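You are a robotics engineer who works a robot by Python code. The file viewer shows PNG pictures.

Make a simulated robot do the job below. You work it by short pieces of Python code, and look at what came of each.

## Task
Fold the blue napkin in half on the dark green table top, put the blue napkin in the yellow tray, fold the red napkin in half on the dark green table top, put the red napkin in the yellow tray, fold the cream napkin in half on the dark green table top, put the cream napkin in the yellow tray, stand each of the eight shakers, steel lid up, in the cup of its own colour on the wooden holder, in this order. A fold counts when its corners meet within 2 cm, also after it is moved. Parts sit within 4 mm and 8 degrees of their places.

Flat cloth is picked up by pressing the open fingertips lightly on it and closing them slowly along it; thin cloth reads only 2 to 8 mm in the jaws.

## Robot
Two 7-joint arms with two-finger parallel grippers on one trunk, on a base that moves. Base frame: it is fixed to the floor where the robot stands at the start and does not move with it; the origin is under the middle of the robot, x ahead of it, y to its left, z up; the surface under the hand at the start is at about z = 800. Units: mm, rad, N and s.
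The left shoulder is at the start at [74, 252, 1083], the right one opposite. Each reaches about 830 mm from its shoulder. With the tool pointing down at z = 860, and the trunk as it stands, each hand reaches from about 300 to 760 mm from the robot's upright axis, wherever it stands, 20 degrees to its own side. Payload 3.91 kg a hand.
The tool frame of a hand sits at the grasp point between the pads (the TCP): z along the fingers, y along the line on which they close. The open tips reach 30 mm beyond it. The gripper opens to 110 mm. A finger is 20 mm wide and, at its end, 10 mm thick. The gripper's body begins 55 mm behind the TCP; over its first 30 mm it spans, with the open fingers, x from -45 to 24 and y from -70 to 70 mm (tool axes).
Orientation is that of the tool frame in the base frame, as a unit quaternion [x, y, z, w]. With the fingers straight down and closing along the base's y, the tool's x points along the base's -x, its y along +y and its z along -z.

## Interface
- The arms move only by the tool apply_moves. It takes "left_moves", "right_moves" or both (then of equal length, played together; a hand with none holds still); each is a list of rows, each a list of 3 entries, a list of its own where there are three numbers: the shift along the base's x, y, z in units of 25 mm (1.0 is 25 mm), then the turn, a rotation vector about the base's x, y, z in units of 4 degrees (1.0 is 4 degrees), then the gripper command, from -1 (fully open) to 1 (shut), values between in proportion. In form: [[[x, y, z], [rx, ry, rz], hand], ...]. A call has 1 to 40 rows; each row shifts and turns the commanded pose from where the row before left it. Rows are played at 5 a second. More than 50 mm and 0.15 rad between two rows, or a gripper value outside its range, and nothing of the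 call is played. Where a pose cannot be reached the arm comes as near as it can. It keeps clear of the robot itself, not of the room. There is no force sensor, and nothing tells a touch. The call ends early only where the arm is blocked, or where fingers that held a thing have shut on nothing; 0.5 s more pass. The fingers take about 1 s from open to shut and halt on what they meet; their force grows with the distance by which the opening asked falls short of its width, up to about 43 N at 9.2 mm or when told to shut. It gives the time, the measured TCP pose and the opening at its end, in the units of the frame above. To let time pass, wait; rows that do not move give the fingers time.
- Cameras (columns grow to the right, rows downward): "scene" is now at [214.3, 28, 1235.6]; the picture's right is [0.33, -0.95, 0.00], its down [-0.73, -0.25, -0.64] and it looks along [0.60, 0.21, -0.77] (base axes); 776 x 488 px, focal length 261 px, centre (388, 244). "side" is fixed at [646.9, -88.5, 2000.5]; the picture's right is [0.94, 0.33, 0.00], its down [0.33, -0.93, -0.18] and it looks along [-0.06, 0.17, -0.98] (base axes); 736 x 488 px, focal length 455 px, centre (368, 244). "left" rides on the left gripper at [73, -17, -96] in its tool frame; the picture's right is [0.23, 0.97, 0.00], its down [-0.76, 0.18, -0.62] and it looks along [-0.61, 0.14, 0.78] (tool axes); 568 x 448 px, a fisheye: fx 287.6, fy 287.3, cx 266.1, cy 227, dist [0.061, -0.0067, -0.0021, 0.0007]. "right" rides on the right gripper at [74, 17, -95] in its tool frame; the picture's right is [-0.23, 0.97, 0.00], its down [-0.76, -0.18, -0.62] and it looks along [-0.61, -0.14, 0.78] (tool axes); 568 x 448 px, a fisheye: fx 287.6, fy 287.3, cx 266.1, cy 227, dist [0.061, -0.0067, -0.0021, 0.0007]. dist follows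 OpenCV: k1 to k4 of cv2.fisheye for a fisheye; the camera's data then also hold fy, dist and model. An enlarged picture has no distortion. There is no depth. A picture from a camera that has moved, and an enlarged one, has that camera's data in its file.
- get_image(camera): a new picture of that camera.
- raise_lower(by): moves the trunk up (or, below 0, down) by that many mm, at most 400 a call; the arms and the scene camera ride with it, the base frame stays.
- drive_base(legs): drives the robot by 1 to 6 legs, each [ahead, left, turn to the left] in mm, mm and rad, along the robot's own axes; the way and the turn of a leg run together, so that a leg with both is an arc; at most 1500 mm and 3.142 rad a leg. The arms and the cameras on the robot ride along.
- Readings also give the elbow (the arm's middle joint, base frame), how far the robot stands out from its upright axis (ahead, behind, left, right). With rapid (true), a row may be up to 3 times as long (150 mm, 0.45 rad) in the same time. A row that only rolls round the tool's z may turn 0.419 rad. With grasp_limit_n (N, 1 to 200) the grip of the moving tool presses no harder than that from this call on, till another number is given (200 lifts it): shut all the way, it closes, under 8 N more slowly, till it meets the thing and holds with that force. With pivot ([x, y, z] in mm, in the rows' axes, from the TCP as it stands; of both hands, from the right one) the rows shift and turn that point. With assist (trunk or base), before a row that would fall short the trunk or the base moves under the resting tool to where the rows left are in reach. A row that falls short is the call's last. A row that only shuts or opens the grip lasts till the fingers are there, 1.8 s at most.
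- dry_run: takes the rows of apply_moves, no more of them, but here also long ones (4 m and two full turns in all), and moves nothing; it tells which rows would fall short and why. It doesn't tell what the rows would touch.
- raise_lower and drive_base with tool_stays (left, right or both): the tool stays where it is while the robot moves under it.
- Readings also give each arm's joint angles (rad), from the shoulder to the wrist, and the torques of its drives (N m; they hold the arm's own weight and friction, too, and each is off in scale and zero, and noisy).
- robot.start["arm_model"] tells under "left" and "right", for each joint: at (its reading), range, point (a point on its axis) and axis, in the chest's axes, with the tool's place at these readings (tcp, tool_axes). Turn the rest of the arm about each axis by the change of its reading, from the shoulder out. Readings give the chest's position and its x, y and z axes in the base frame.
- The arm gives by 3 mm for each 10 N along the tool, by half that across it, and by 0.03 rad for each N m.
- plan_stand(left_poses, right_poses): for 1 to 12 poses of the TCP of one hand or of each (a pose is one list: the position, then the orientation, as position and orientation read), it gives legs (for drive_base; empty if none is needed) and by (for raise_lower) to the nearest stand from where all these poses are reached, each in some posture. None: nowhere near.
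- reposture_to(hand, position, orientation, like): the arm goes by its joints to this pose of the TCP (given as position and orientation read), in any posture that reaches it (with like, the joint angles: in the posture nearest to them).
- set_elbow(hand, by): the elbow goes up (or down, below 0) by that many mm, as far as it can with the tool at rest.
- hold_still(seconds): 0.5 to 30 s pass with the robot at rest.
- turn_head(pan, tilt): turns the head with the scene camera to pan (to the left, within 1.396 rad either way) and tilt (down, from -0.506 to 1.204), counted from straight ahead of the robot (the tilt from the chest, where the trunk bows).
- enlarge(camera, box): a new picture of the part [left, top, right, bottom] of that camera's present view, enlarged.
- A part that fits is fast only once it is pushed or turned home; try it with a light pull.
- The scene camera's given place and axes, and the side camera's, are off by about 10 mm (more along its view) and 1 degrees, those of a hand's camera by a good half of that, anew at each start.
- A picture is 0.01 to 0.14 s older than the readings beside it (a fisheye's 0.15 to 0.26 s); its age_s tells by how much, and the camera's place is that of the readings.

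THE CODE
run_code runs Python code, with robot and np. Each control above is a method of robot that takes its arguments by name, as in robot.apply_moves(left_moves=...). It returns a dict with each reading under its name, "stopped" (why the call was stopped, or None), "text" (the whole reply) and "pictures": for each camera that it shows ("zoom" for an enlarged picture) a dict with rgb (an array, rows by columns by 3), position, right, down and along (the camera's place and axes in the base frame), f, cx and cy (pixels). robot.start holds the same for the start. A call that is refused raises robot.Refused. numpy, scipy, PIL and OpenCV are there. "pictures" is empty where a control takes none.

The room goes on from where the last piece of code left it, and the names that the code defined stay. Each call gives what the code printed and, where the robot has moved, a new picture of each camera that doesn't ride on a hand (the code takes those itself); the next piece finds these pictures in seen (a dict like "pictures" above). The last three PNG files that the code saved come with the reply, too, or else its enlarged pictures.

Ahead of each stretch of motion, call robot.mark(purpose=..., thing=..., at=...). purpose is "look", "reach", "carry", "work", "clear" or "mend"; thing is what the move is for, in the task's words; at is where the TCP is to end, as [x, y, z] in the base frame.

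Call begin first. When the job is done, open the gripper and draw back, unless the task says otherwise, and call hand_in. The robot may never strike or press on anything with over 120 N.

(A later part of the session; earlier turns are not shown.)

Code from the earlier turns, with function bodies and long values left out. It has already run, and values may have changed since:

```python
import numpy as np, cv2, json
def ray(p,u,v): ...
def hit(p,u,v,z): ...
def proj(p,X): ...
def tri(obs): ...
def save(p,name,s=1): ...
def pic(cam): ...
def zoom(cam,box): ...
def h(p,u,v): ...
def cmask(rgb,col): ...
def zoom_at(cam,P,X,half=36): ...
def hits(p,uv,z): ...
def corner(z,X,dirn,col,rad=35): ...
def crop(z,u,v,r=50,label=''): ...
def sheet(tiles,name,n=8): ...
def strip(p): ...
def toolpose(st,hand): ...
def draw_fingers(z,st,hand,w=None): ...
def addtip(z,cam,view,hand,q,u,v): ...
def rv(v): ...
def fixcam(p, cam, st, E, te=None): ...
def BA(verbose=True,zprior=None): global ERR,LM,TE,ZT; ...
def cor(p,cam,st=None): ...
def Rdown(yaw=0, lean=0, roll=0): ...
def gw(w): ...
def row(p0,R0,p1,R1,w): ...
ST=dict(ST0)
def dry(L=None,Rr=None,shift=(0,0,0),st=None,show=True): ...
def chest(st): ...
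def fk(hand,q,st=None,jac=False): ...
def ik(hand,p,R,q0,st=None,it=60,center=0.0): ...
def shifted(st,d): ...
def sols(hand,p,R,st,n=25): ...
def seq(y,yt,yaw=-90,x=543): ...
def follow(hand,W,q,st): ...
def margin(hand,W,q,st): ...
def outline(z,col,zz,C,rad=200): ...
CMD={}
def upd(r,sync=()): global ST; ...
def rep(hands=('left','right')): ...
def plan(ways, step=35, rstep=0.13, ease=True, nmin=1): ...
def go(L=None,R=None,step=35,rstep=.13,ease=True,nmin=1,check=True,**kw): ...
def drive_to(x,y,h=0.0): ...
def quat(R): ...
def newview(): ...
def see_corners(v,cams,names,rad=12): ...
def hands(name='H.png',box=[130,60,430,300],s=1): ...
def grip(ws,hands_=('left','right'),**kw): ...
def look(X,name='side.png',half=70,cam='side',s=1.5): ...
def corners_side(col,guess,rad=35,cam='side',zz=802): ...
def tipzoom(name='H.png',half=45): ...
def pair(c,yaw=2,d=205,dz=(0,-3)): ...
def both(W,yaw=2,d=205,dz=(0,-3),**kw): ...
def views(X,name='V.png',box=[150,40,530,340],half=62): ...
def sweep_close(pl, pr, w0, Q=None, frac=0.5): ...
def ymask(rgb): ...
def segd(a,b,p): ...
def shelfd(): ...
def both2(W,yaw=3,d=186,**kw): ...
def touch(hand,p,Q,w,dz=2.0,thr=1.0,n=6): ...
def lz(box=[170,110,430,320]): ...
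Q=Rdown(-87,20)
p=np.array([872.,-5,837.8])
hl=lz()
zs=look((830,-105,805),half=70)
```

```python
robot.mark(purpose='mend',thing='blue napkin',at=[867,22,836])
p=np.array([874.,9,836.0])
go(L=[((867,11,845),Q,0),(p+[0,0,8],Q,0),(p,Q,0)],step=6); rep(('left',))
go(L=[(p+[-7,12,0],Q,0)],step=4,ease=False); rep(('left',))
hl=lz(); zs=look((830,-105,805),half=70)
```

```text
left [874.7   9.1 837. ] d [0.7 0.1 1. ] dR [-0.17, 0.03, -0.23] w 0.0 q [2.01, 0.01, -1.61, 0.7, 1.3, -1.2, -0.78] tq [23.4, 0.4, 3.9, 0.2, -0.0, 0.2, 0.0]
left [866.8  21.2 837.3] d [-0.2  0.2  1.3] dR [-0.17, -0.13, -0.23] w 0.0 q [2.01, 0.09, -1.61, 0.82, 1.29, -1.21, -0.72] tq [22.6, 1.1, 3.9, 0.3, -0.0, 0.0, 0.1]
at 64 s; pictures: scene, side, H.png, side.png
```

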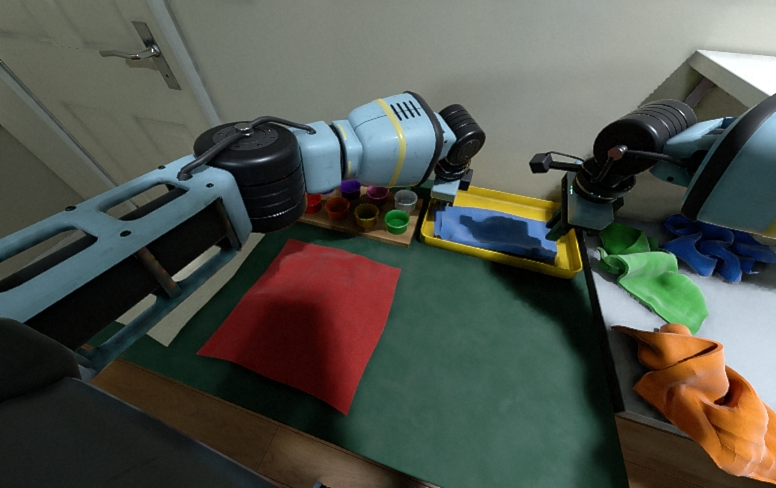

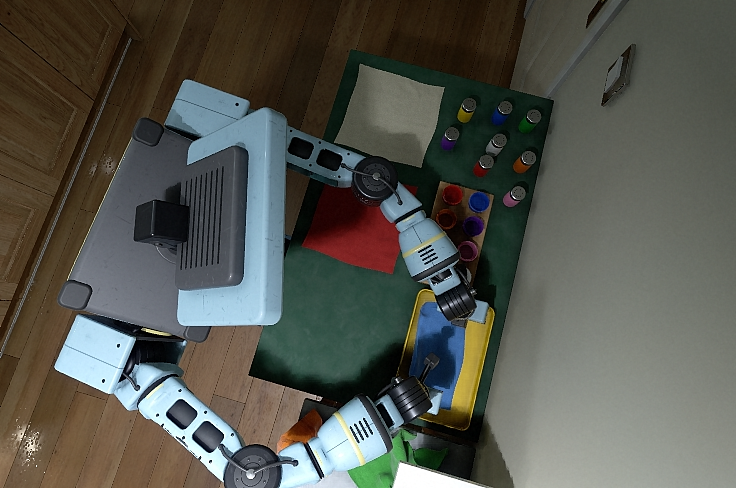

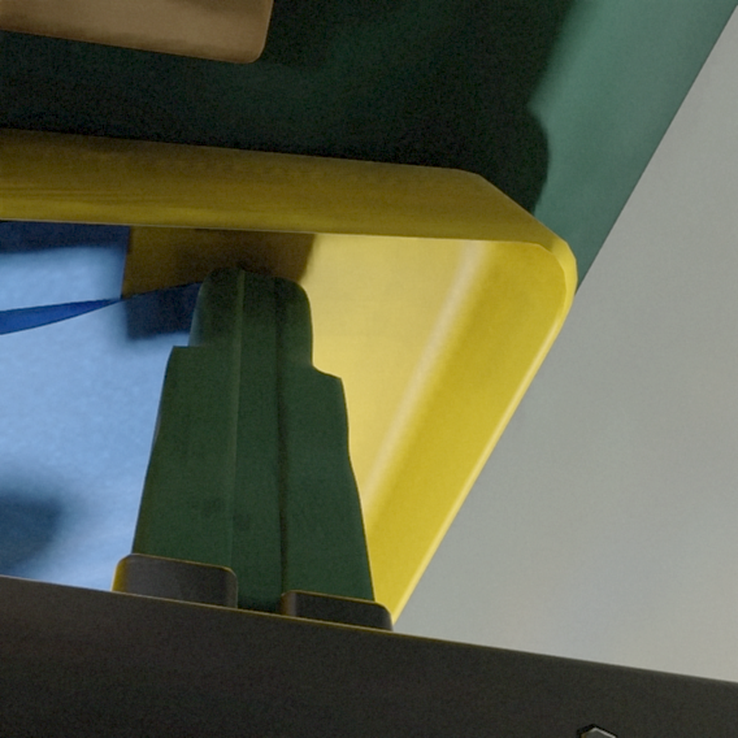

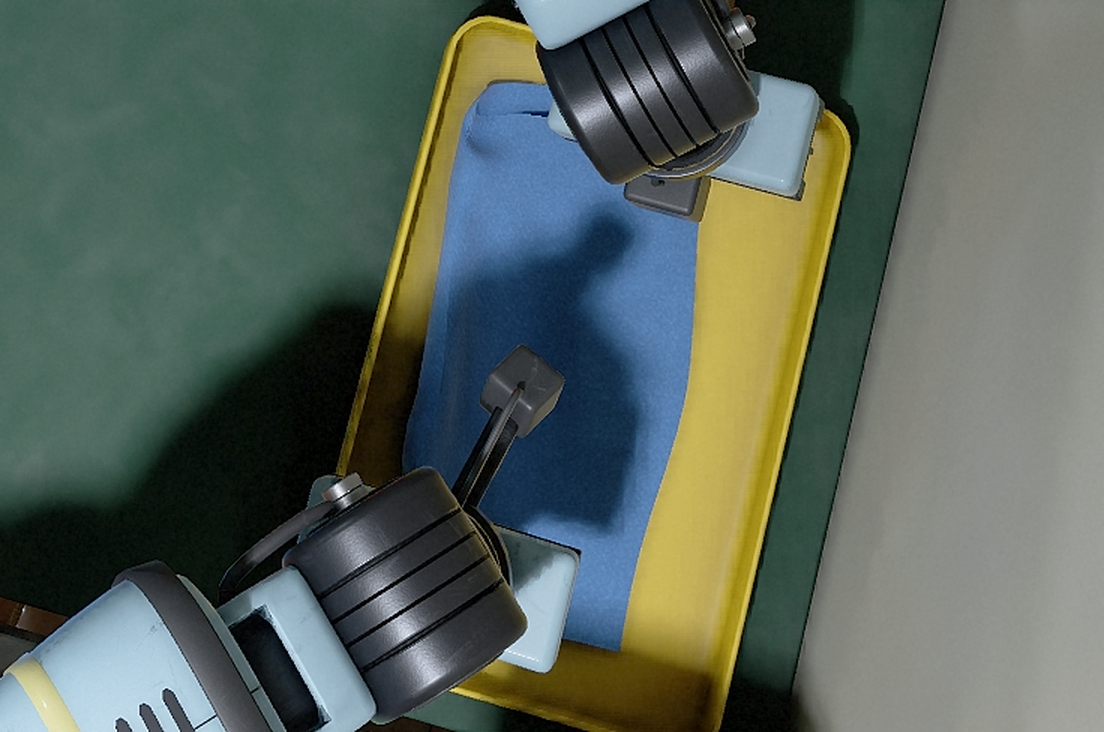

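```python
robot.mark(purpose='mend',thing='blue napkin',at=[870,-1,836])
p=CMD['left'][0].copy()
go(L=[(p+[3,-22,0],Q,0)],step=5,ease=False)
go(L=[(p+[3,-22,14],Q,0),(p+[-14,-14,30],Rdown(-87,16),0)],R=[((760,-190,925),Rdown(-87,8),24),((590,-190,930),Rdown(-87,0),40)],step=30); rep()
hl=lz(); zs=look((830,-105,805),half=70)
```

```text
left [853.3   7.3 866.4] d [0.3 0.3 0.4] dR [-0.19, -0.02, 0.25] w 0.0 q [2.07, 0.06, -1.61, 0.82, 1.37, -1.31, -0.73] tq [23.7, 0.1, 4.7, -0.4, -0.0, 0.2, 0.0]
right [ 589.  -189.4  929.8] d [-1.   0.6 -0.2] dR [0.01, -0.32, -0.25] w 38.4 q [2.53, 0.64, -1.94, 2.06, -1.32, 1.32, -0.29] tq [15.1, -1.0, 6.6, -2.3, 0.2, 0.1, -0.1]
at 68 s; pictures: scene, side, H.png, side.png
```

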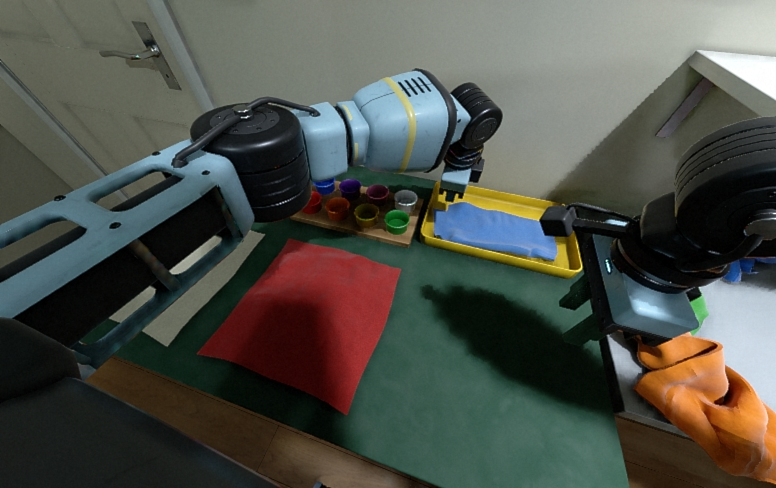

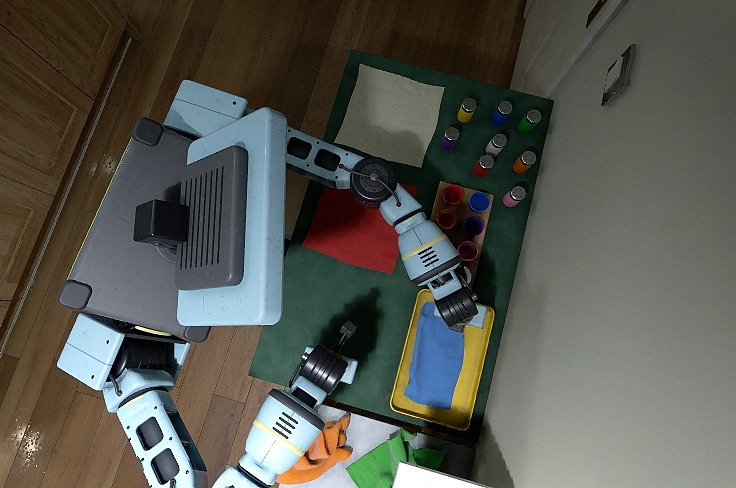

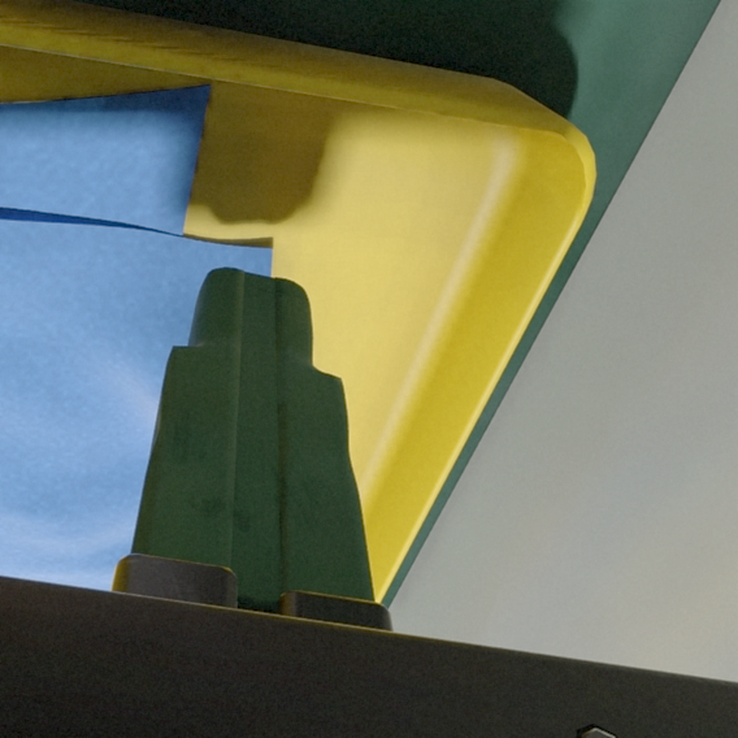

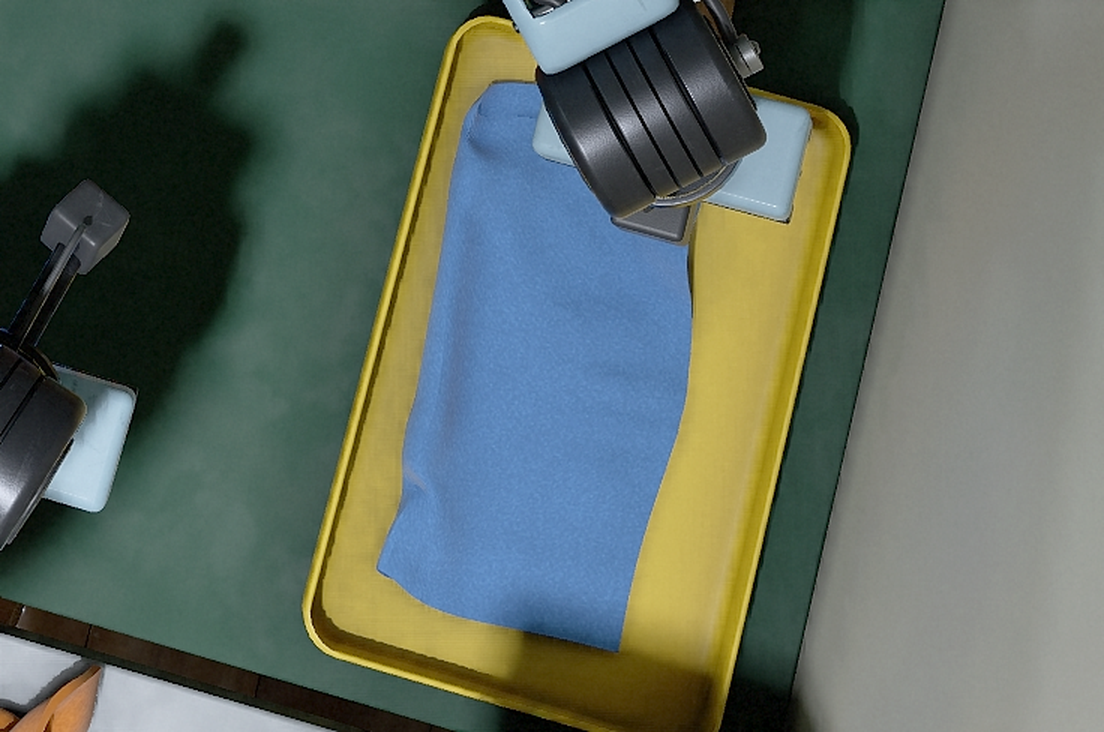

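```python
def enh(a,g=.7):
    lab=cv2.cvtColor(a,cv2.COLOR_RGB2LAB); lab[...,0]=cv2.createCLAHE(3.0,(4,4)).apply(cv2.GaussianBlur(lab[...,0],(0,0),.8)); return cv2.cvtColor(lab,cv2.COLOR_LAB2RGB)
def grid(z,a,zz,xs,ys,s):
    a=cv2.resize(a,None,fx=s,fy=s,interpolation=cv2.INTER_CUBIC)
    for x in xs:
        for y in ys:
            u,v=proj(z,[x,y,zz])[0]*s; cv2.circle(a,(int(u),int(v)),2,(255,0,0),-1)
            if x==xs[0]: cv2.putText(a,str(y),(int(u)-14,int(v)+16),0,.45,(255,255,255),1)
            if y==ys[0]: cv2.putText(a,str(x),(int(u)+6,int(v)),0,.45,(255,255,255),1)
    return a
za=cor(zoom('scene',[425,190,570,280]),'scene'); save(grid(za,enh(za['rgb']),807,[750,780,810],list(range(-230,50,30)),1.8),'a.png')
zb=cor(zoom('side',[385,292,490,420]),'side'); save(grid(zb,enh(zb['rgb']),807,[750,780,810],list(range(-230,50,30)),2),'b.png')
hl=cor(zoom('left',[40,90,340,340]),'left',ST); save(enh(hl['rgb']),'H.png',1.6)
```

```text
at 68 s; pictures: a.png, b.png, H.png
```

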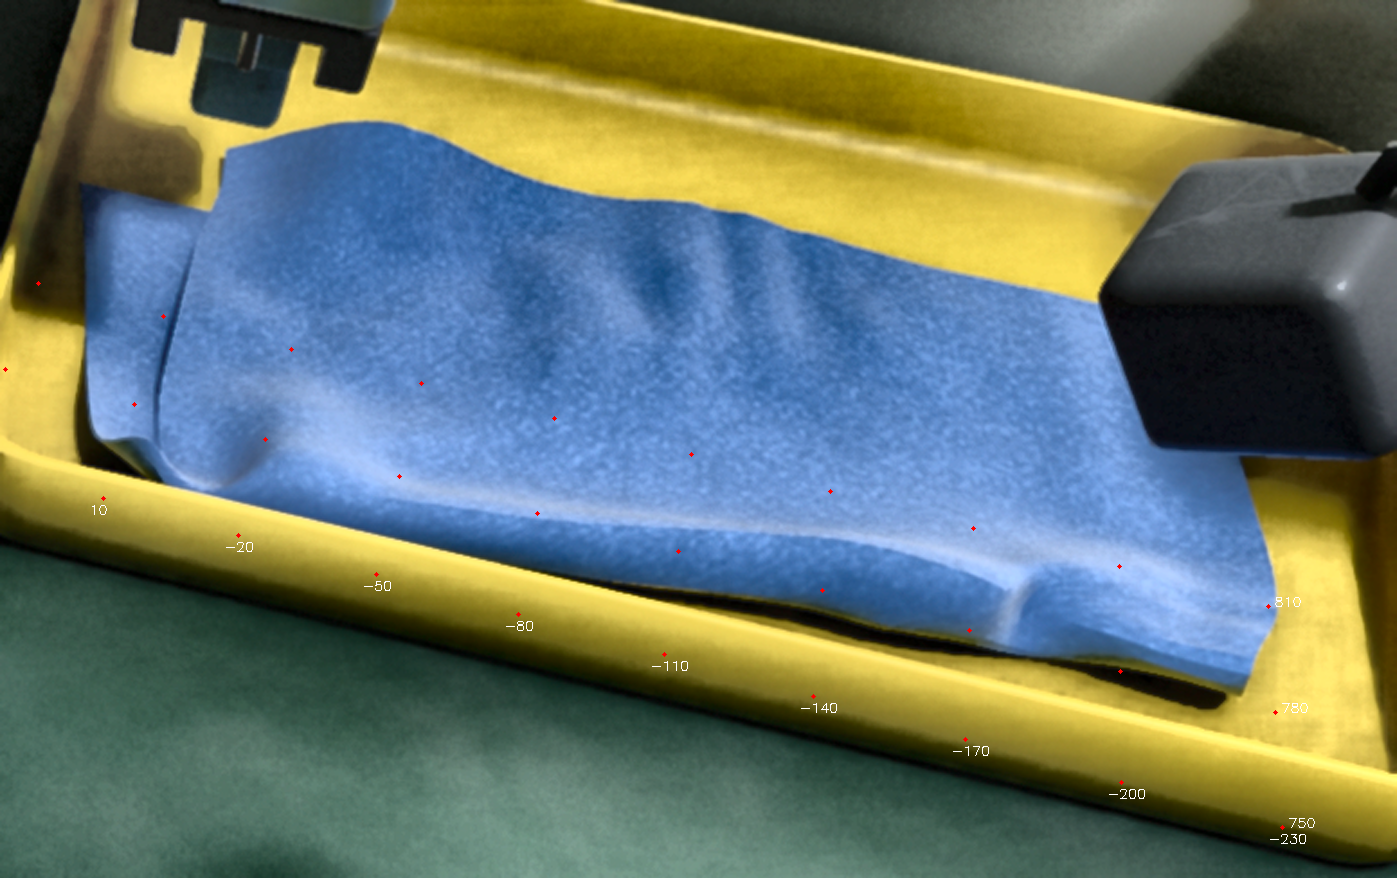

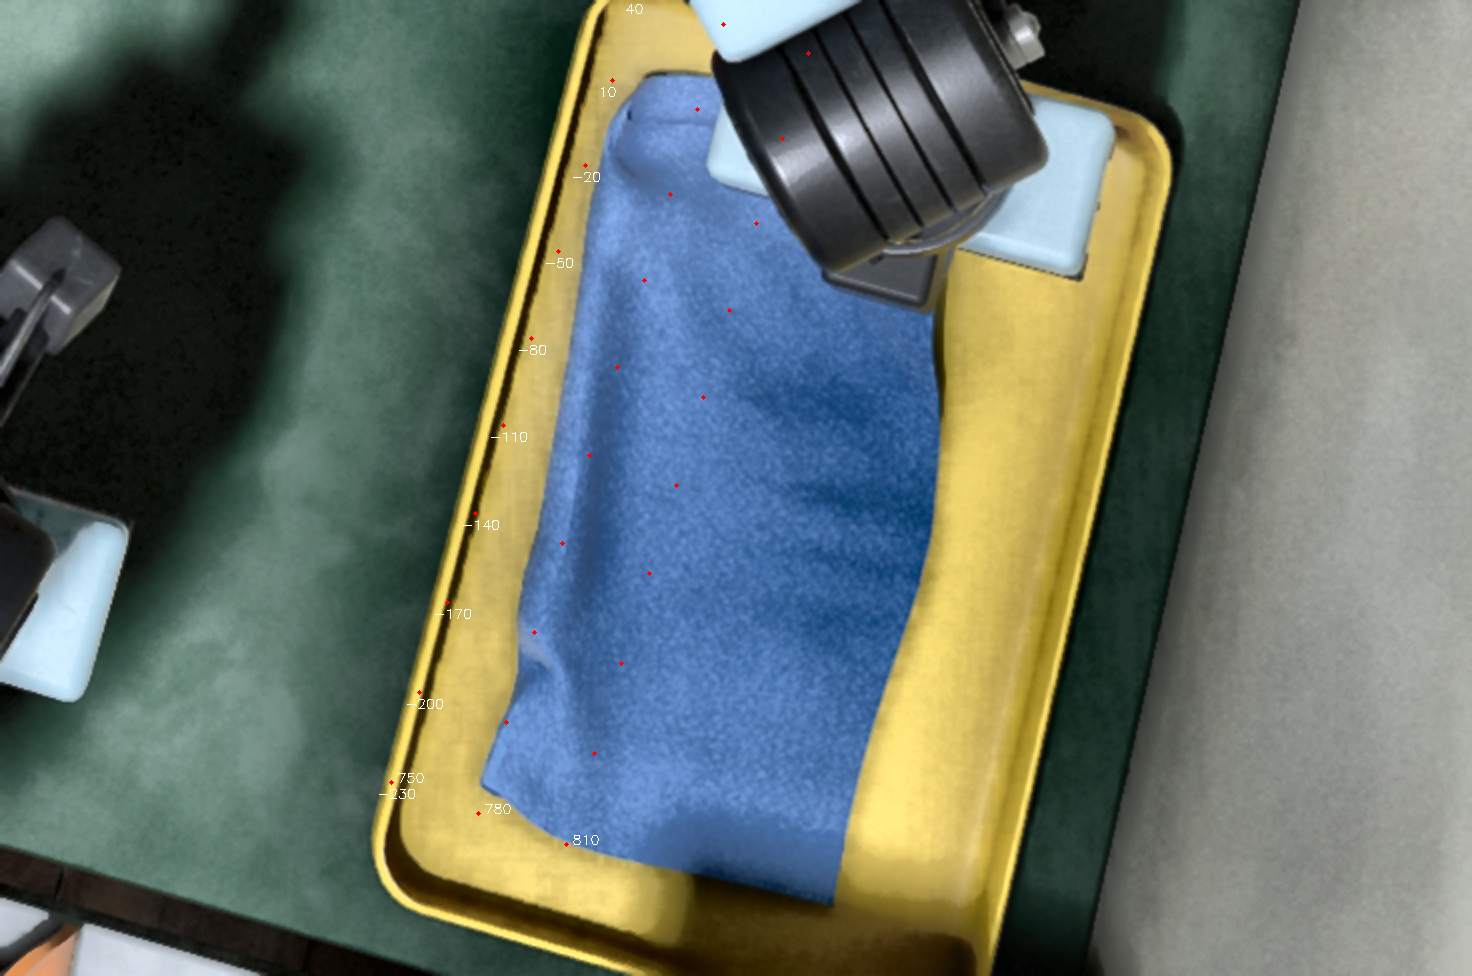

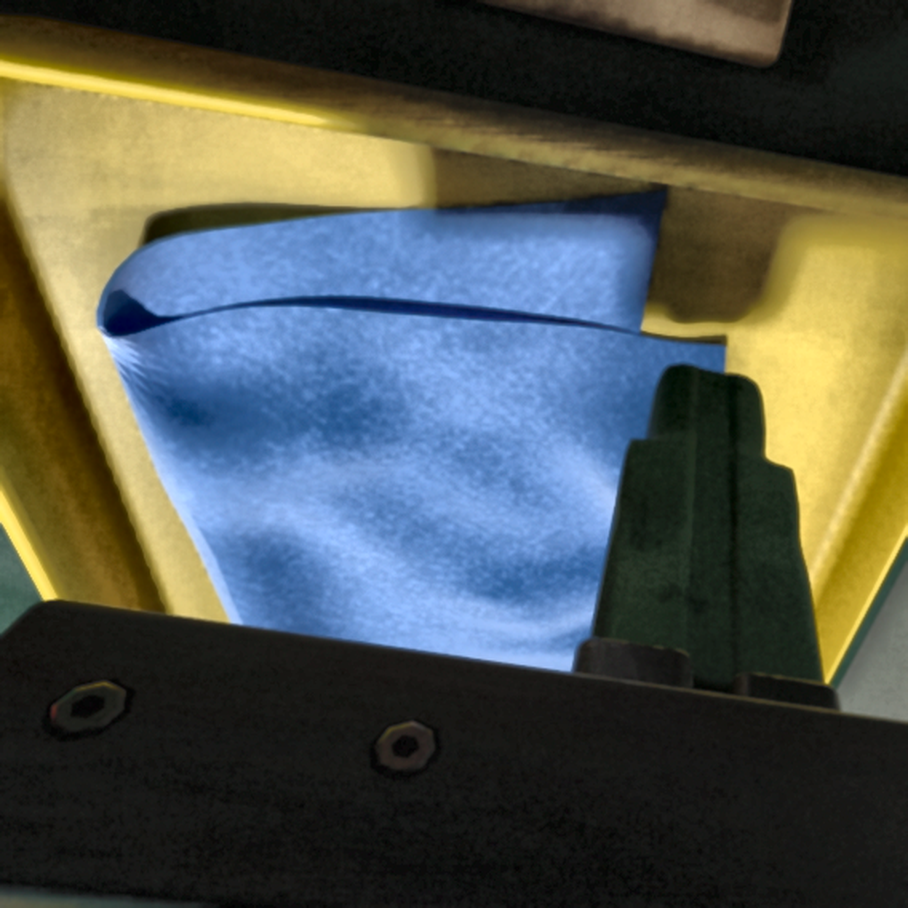

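```python
robot.mark(purpose='mend',thing='blue napkin',at=[769,-28,842])
Ql=Rdown(-85,-4); Qr=Rdown(-85,0)
go(L=[((815,-10,882),Rdown(-86,8),14),((770,-28,872),Ql,24)],R=[((720,-190,915),Qr,28),((783,-191,869),Qr,24)],step=30); rep(); shelfd()
hl=cor(zoom('left',[180,120,380,320]),'left',ST); hr=cor(zoom('right',[190,60,390,280]),'right',ST)
save(np.hstack([grid(hl,enh(hl['rgb']),807,[750,765,780,795],list(range(-70,40,15)),1.4),grid(hr,enh(hr['rgb']),807,[765,780,795,810],list(range(-230,-140,15)),1.4)]),'H.png')
```

```text
left [770.7 -27.5 872. ] d [0.7 0.5 0. ] dR [0.24, -0.02, 0.18] w 25.2 q [2.05, 0.01, -1.52, 0.85, 1.54, -1.62, -0.64] tq [23.2, 0.0, 4.8, 0.3, 0.2, -0.0, 0.0]
right [ 782.4 -190.6  868.8] d [-0.6  0.4 -0.2] dR [0.0, 0.0, -0.06] w 24.2 q [2.25, 0.33, -1.92, 1.15, -1.32, 1.35, -0.89] tq [21.6, 0.9, 5.6, -1.8, 0.0, -0.1, 0.0]
elbow [ 545.3 -379.1 1118.2] shelf dist 77.2442313211667
at 70 s; pictures: scene, side, H.png
```

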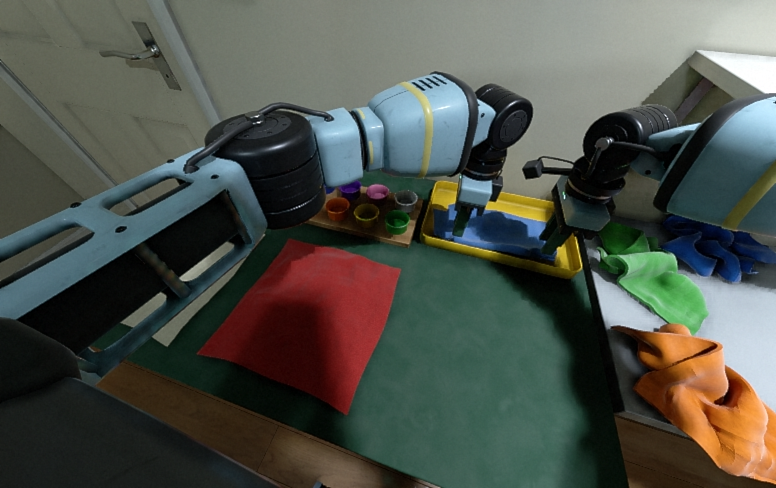

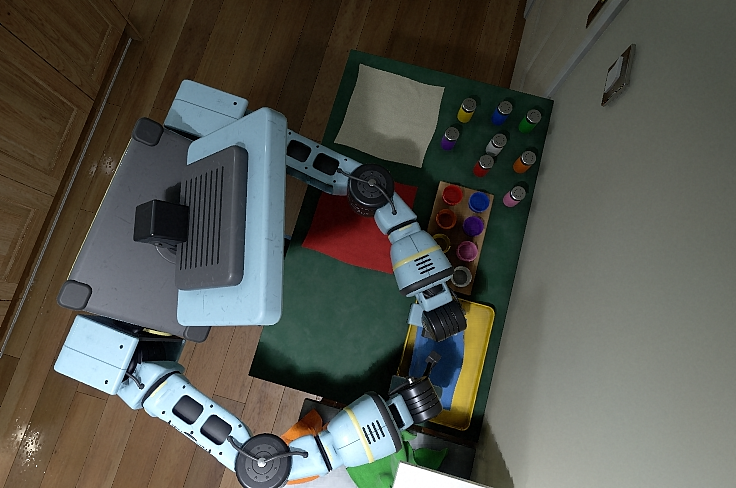

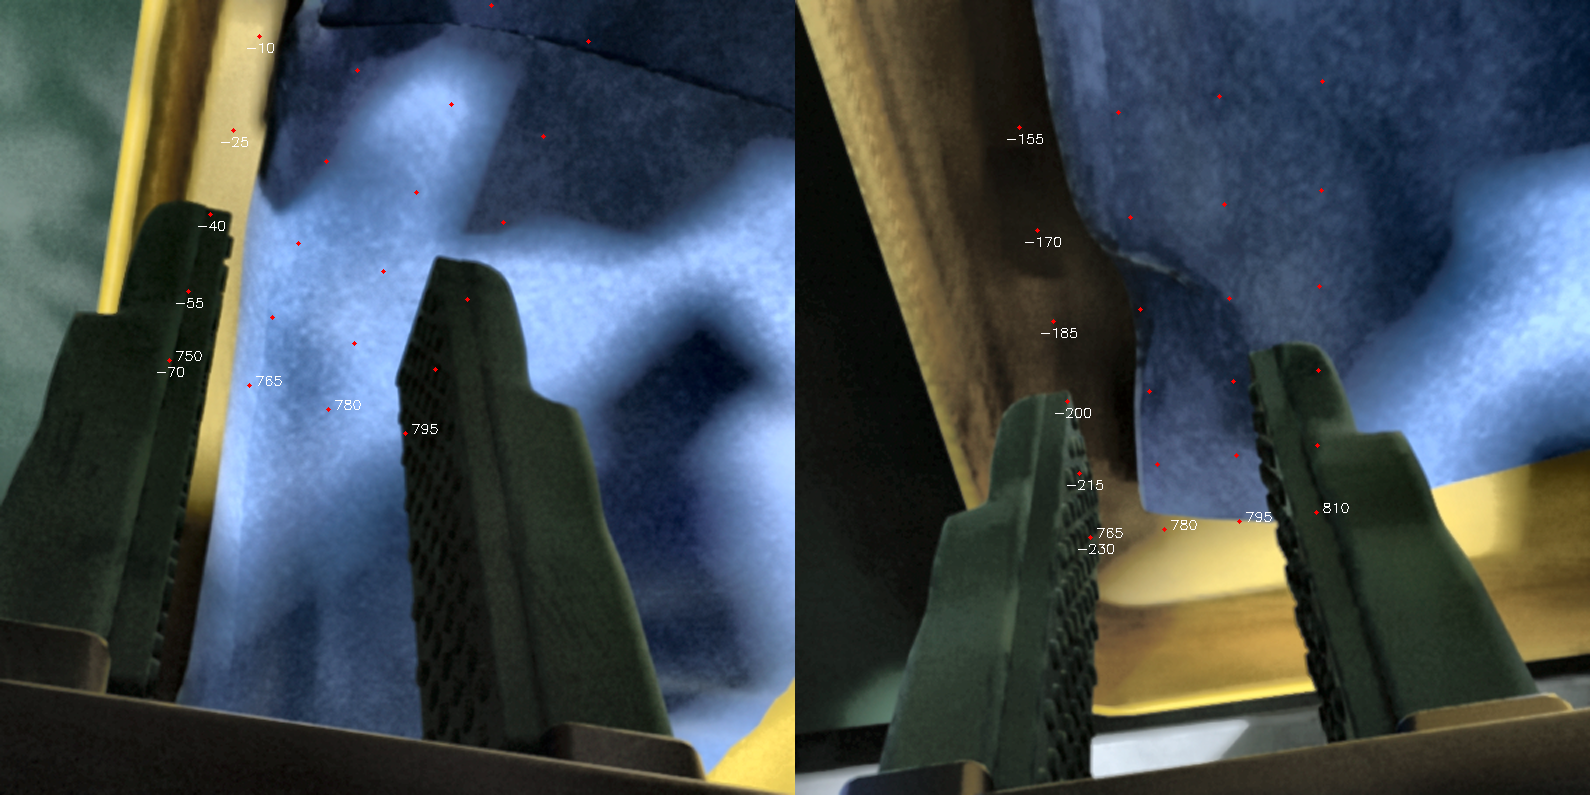

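```python
go(L=[((768.5,-29,842),Ql,24)],R=[((784,-191,836.5),Qr,24)],step=9); rep()
grip([18,12,0]); rep(); tipzoom('H.png',half=70); zs=look((830,-105,805),half=70)
```

```text
left [769.2 -29.  842.1] d [0.7 0.  0.1] dR [0.24, -0.02, 0.18] w 25.2 q [2.01, 0.0, -1.56, 0.84, 1.54, -1.56, -0.65] tq [23.3, -0.1, 4.8, 0.5, 0.2, 0.0, 0.1]
right [ 783.5 -190.5  836.7] d [-0.5  0.5  0.2] dR [0.0, 0.0, -0.06] w 24.2 q [2.2, 0.32, -1.94, 1.13, -1.35, 1.31, -0.89] tq [22.2, 0.1, 5.9, -1.9, 0.1, -0.0, -0.0]
left [769.2 -28.9 842.3] d [0.7 0.1 0.3] dR [0.24, -0.02, 0.18] w 1.9 q [2.01, 0.0, -1.56, 0.84, 1.54, -1.56, -0.65] tq [23.0, 0.4, 4.8, 0.6, 0.2, 0.0, 0.1]
right [ 783.5 -190.5  837.1] d [-0.5  0.5  0.6] dR [0.0, 0.0, -0.06] w 1.9 q [2.2, 0.32, -1.93, 1.13, -1.35, 1.31, -0.89] tq [21.9, 0.4, 5.8, -2.1, 0.1, 0.0, -0.1]
at 82 s; pictures: scene, side, H.png, side.png
```

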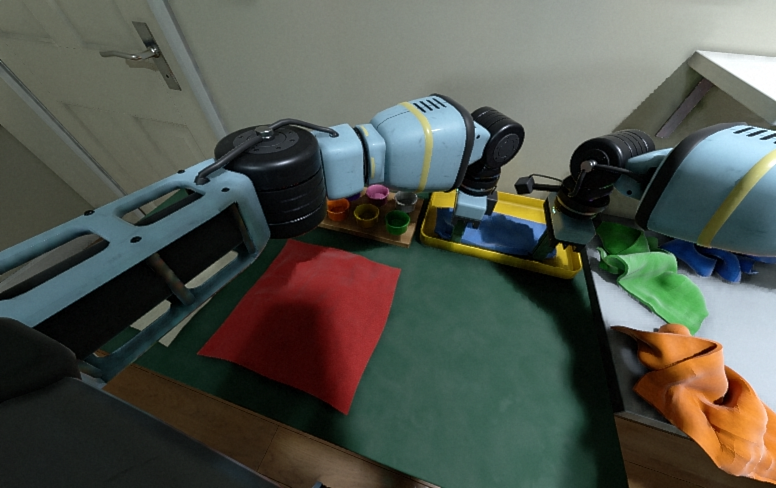

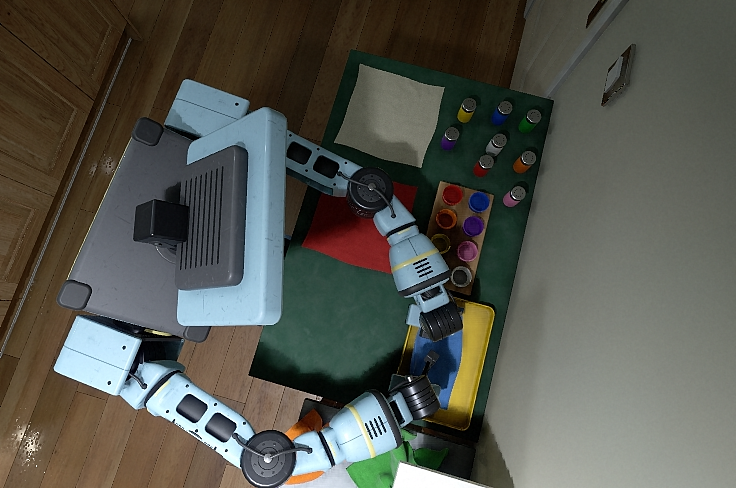

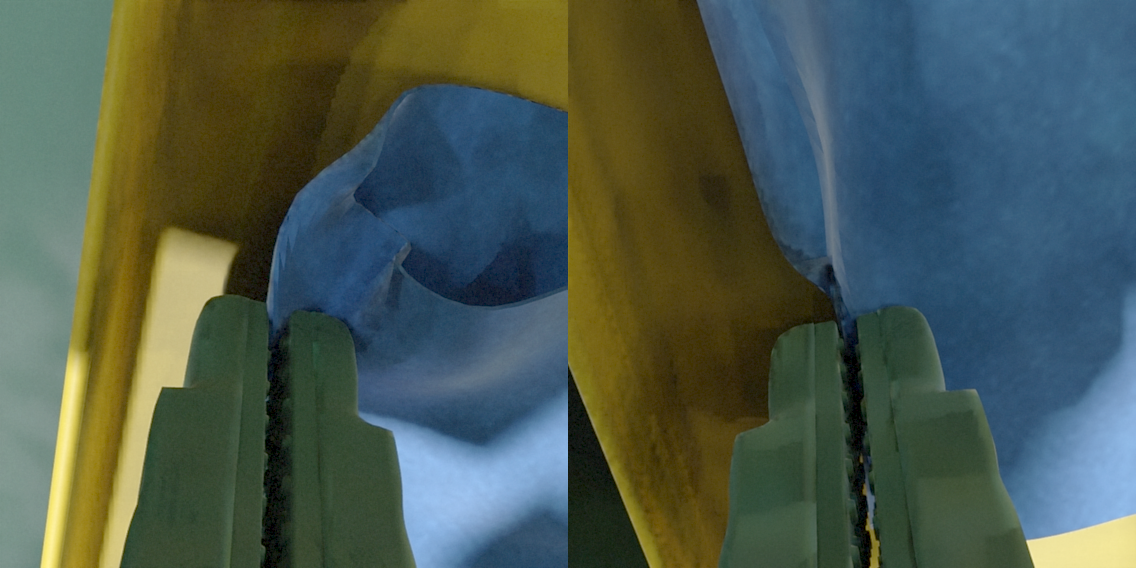

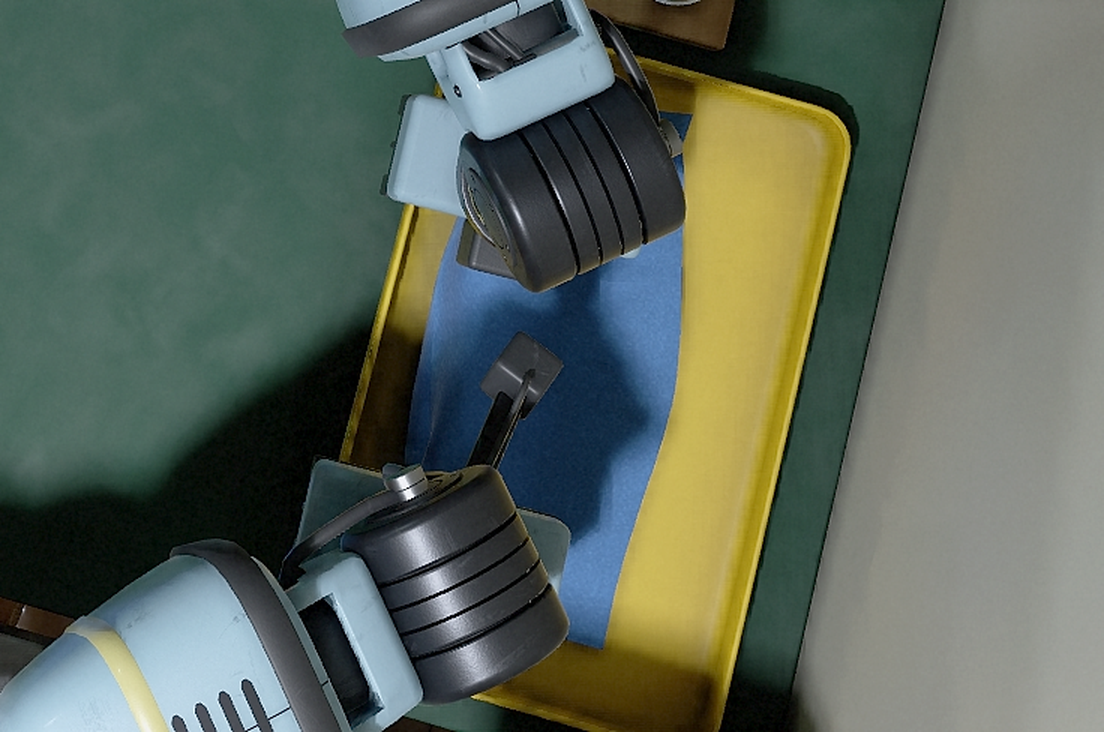

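```python
robot.mark(purpose='mend',thing='blue napkin',at=[870,-17,968])
both2([((790,-108),868,864,8,0),((829,-104),915,912,24,0),((872,-100),970,967,32,0)],yaw=4,d=164,step=14); rep(); shelfd()
def hang(box=[425,125,625,250]):
    Lc=cor(zoom('left',[130,30,430,330]),'left',ST); Rc=cor(zoom('right',[130,0,430,300]),'right',ST); zsc=cor(zoom('scene',box),'scene')
    save((255*(np.hstack([Lc['rgb'],Rc['rgb']])/255.)**.55).astype(np.uint8),'H.png'); save((255*(zsc['rgb']/255.)**.55).astype(np.uint8),'c.png',1.5); return Lc,Rc,zsc
Lc,Rc,zsc=hang(); zs=look((860,-105,880),half=70)
```

```text
left [866.7 -18.3 969.8] d [ 0.4 -0.1 -0.2] dR [-0.2, -0.05, -0.01] w 1.9 q [2.2, 0.09, -1.59, 1.01, 1.2, -1.28, -0.52] tq [23.7, 1.9, 5.8, -0.9, -0.4, 0.3, 0.0]
right [ 877.2 -181.5  967. ] d [-0.5  0.3  0. ] dR [-0.26, 0.04, -0.11] w 1.9 q [2.4, 0.31, -1.96, 1.17, -1.65, 1.04, -0.72] tq [22.6, 1.0, 5.8, -2.8, -0.4, -0.3, -0.0]
elbow [ 538.5 -373.4 1164.6] shelf dist 87.67520303107761
at 86 s; pictures: scene, side, H.png, c.png, side.png
```

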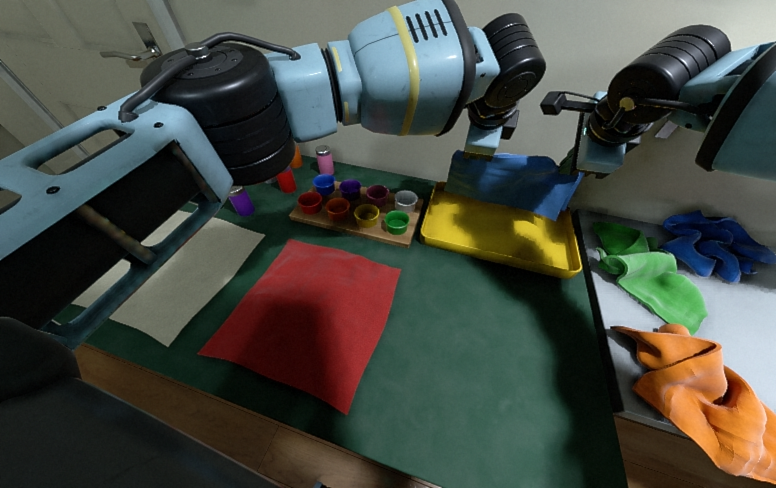

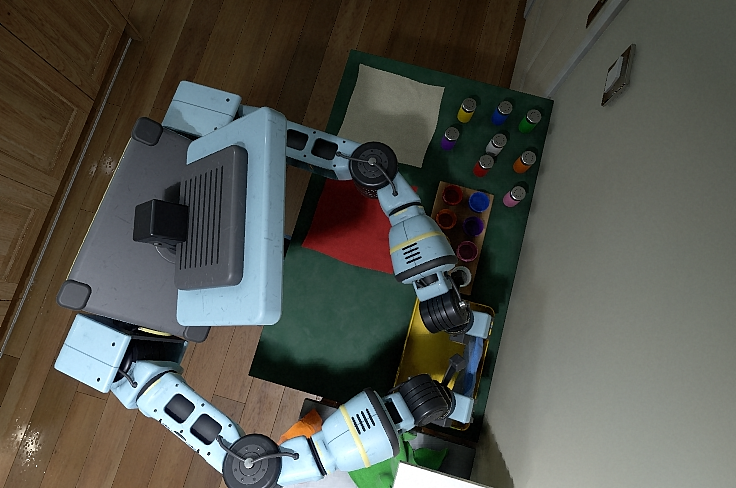

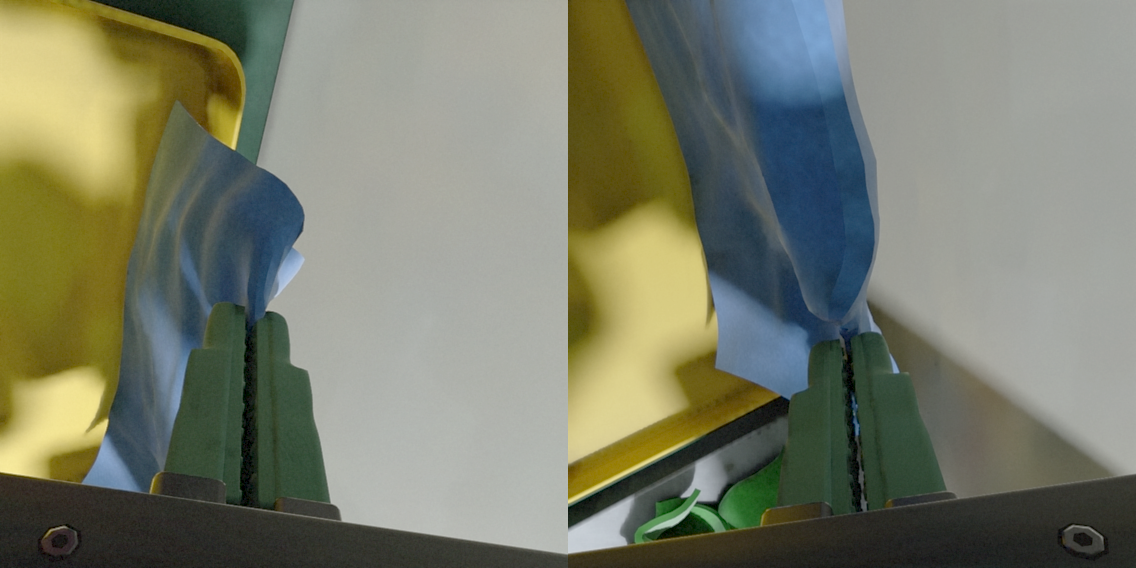

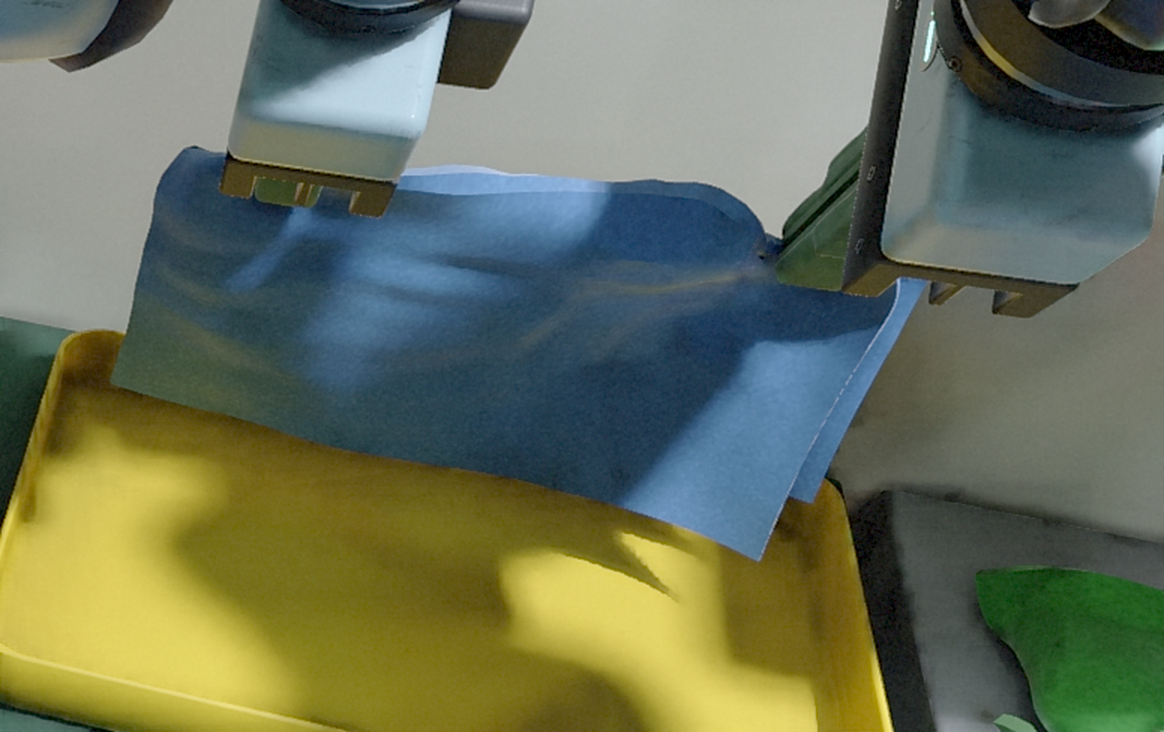

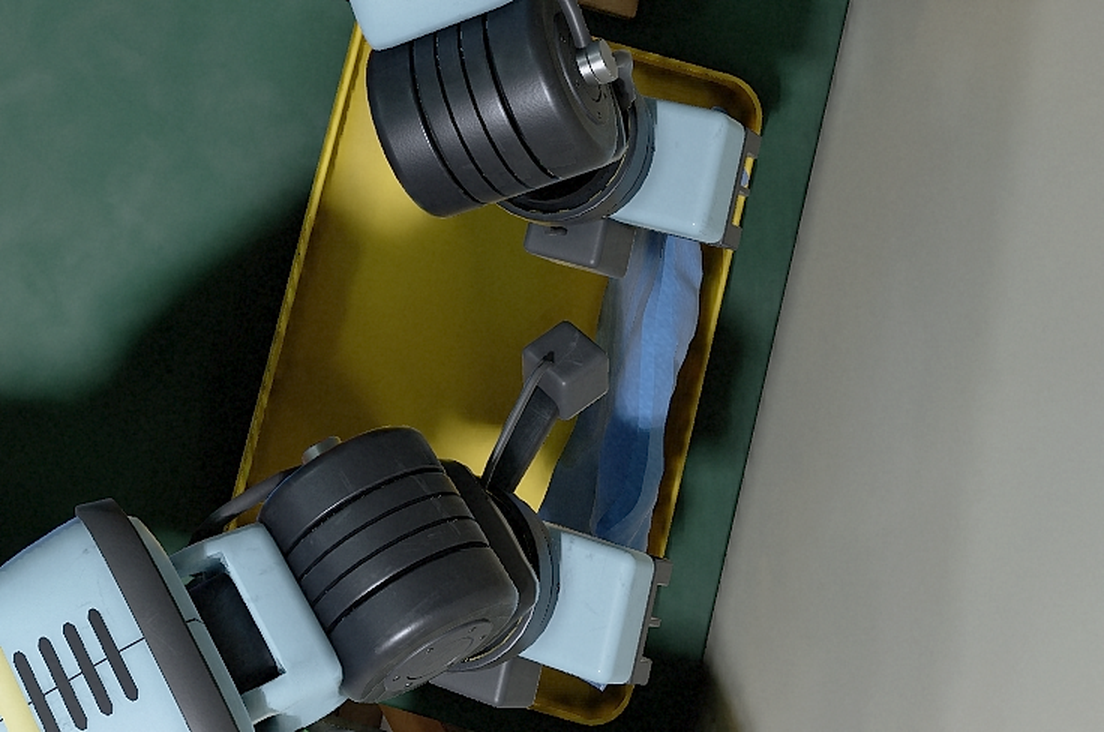

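```python
print('near L',tri([(Lc,177,99),(zsc,110/1.5,383/1.5)]),'near R',tri([(Rc,716-568,367),(zsc,760/1.5,561/1.5)]))
o,d=ray(zsc,812/1.5,502/1.5)
for x in(870,880,890,900,910): print('far R if',o+d*(x-o[0])/d[0])
for hnd in('left','right'):
    t,R=toolpose(ST,hnd); print(hnd,'tip',t+R@[0,0,30])
print('crease L end',tri([(Lc,303,215),(zsc,190/1.5,147/1.5)]))
a=zoom('left',[190,60,350,240]); b=zoom('right',[180,100,360,280])
save(np.hstack([enh(a['rgb']),enh(b['rgb'])]),'H.png',1.3)
```

```text
near L (array([901.7,  26.6, 825.5]), [2.3, 2.3]) near R (array([ 871.6, -216.5,  836.4]), [0.7, 0.7])
far R if [ 870.  -219.3  867.8]
far R if [ 880.  -223.4  860.6]
far R if [ 890.  -227.6  853.4]
far R if [ 900.  -231.7  846.2]
far R if [ 910.  -235.9  839. ]
left tip [882.6 -18.4 944.4]
right tip [ 893.1 -181.6  941.5]
crease L end (array([894.3,  18.5, 938.2]), [0.4, 0.4])
at 86 s; pictures: H.png
```

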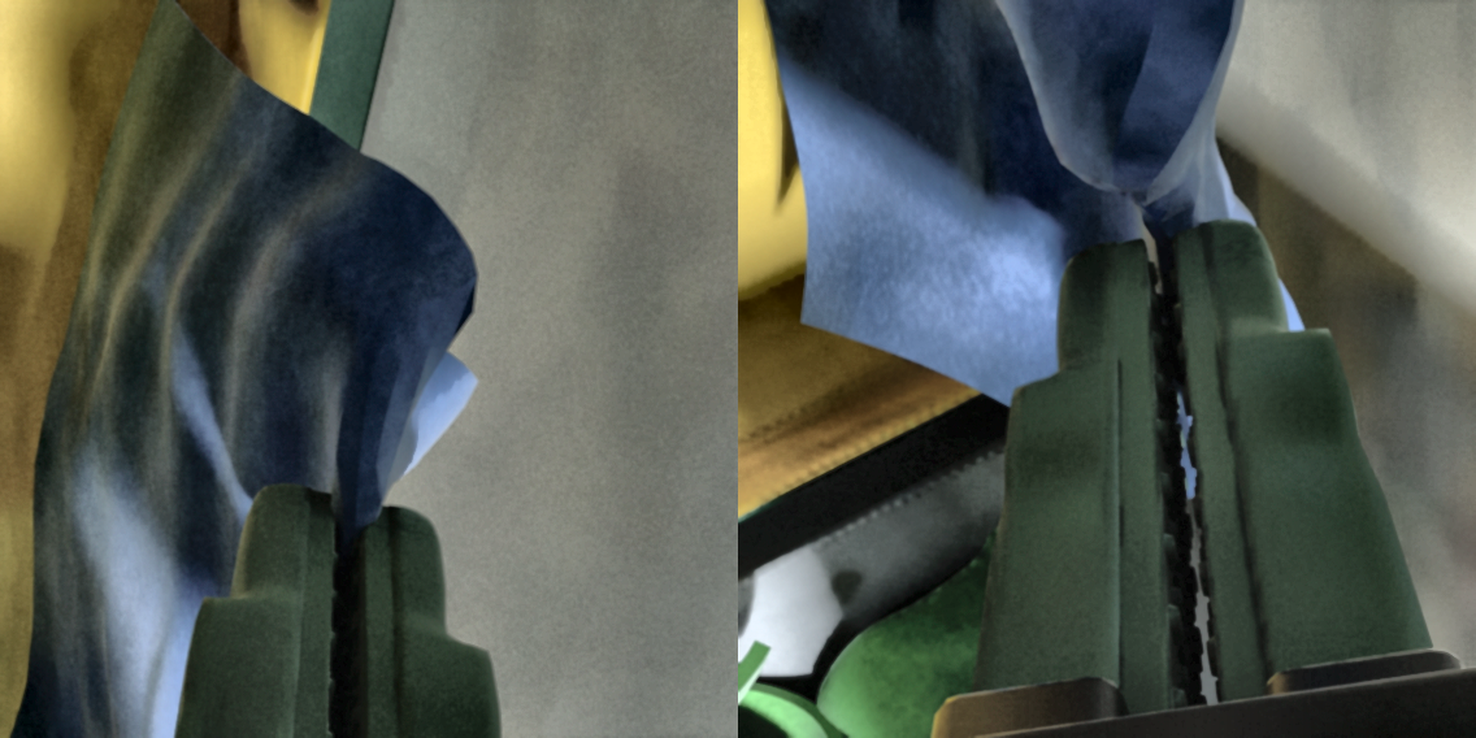

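```python
robot.mark(purpose='carry',thing='blue napkin',at=[770,-14,843])
both2([((872,-98),946,938,32,0),((826,-98),893,887,21,0),((775,-98),843,840,0,0)],yaw=3,d=169,step=13); rep(); shelfd()
hl,hr,zs=views((830,-105,805),box=[190,60,530,340],half=70)
```

```text
left [771.1 -14.4 843. ] d [ 0.5 -0.8  0. ] dR [0.32, 0.17, -0.08] w 1.9 q [2.03, 0.09, -1.58, 0.98, 1.51, -1.51, -0.63] tq [23.5, 1.7, 5.3, 0.5, 0.0, -0.1, 0.1]
right [ 779.  -181.7  839.8] d [-0.4  0.7 -0.2] dR [-0.25, 0.07, 0.08] w 1.9 q [2.21, 0.31, -1.94, 1.15, -1.34, 1.3, -0.84] tq [21.6, 0.5, 5.7, -2.2, -0.1, 0.1, -0.0]
elbow [ 548.4 -371.6 1104.7] shelf dist 92.62678754043164
at 90 s; pictures: scene, side, H.png, side.png
```

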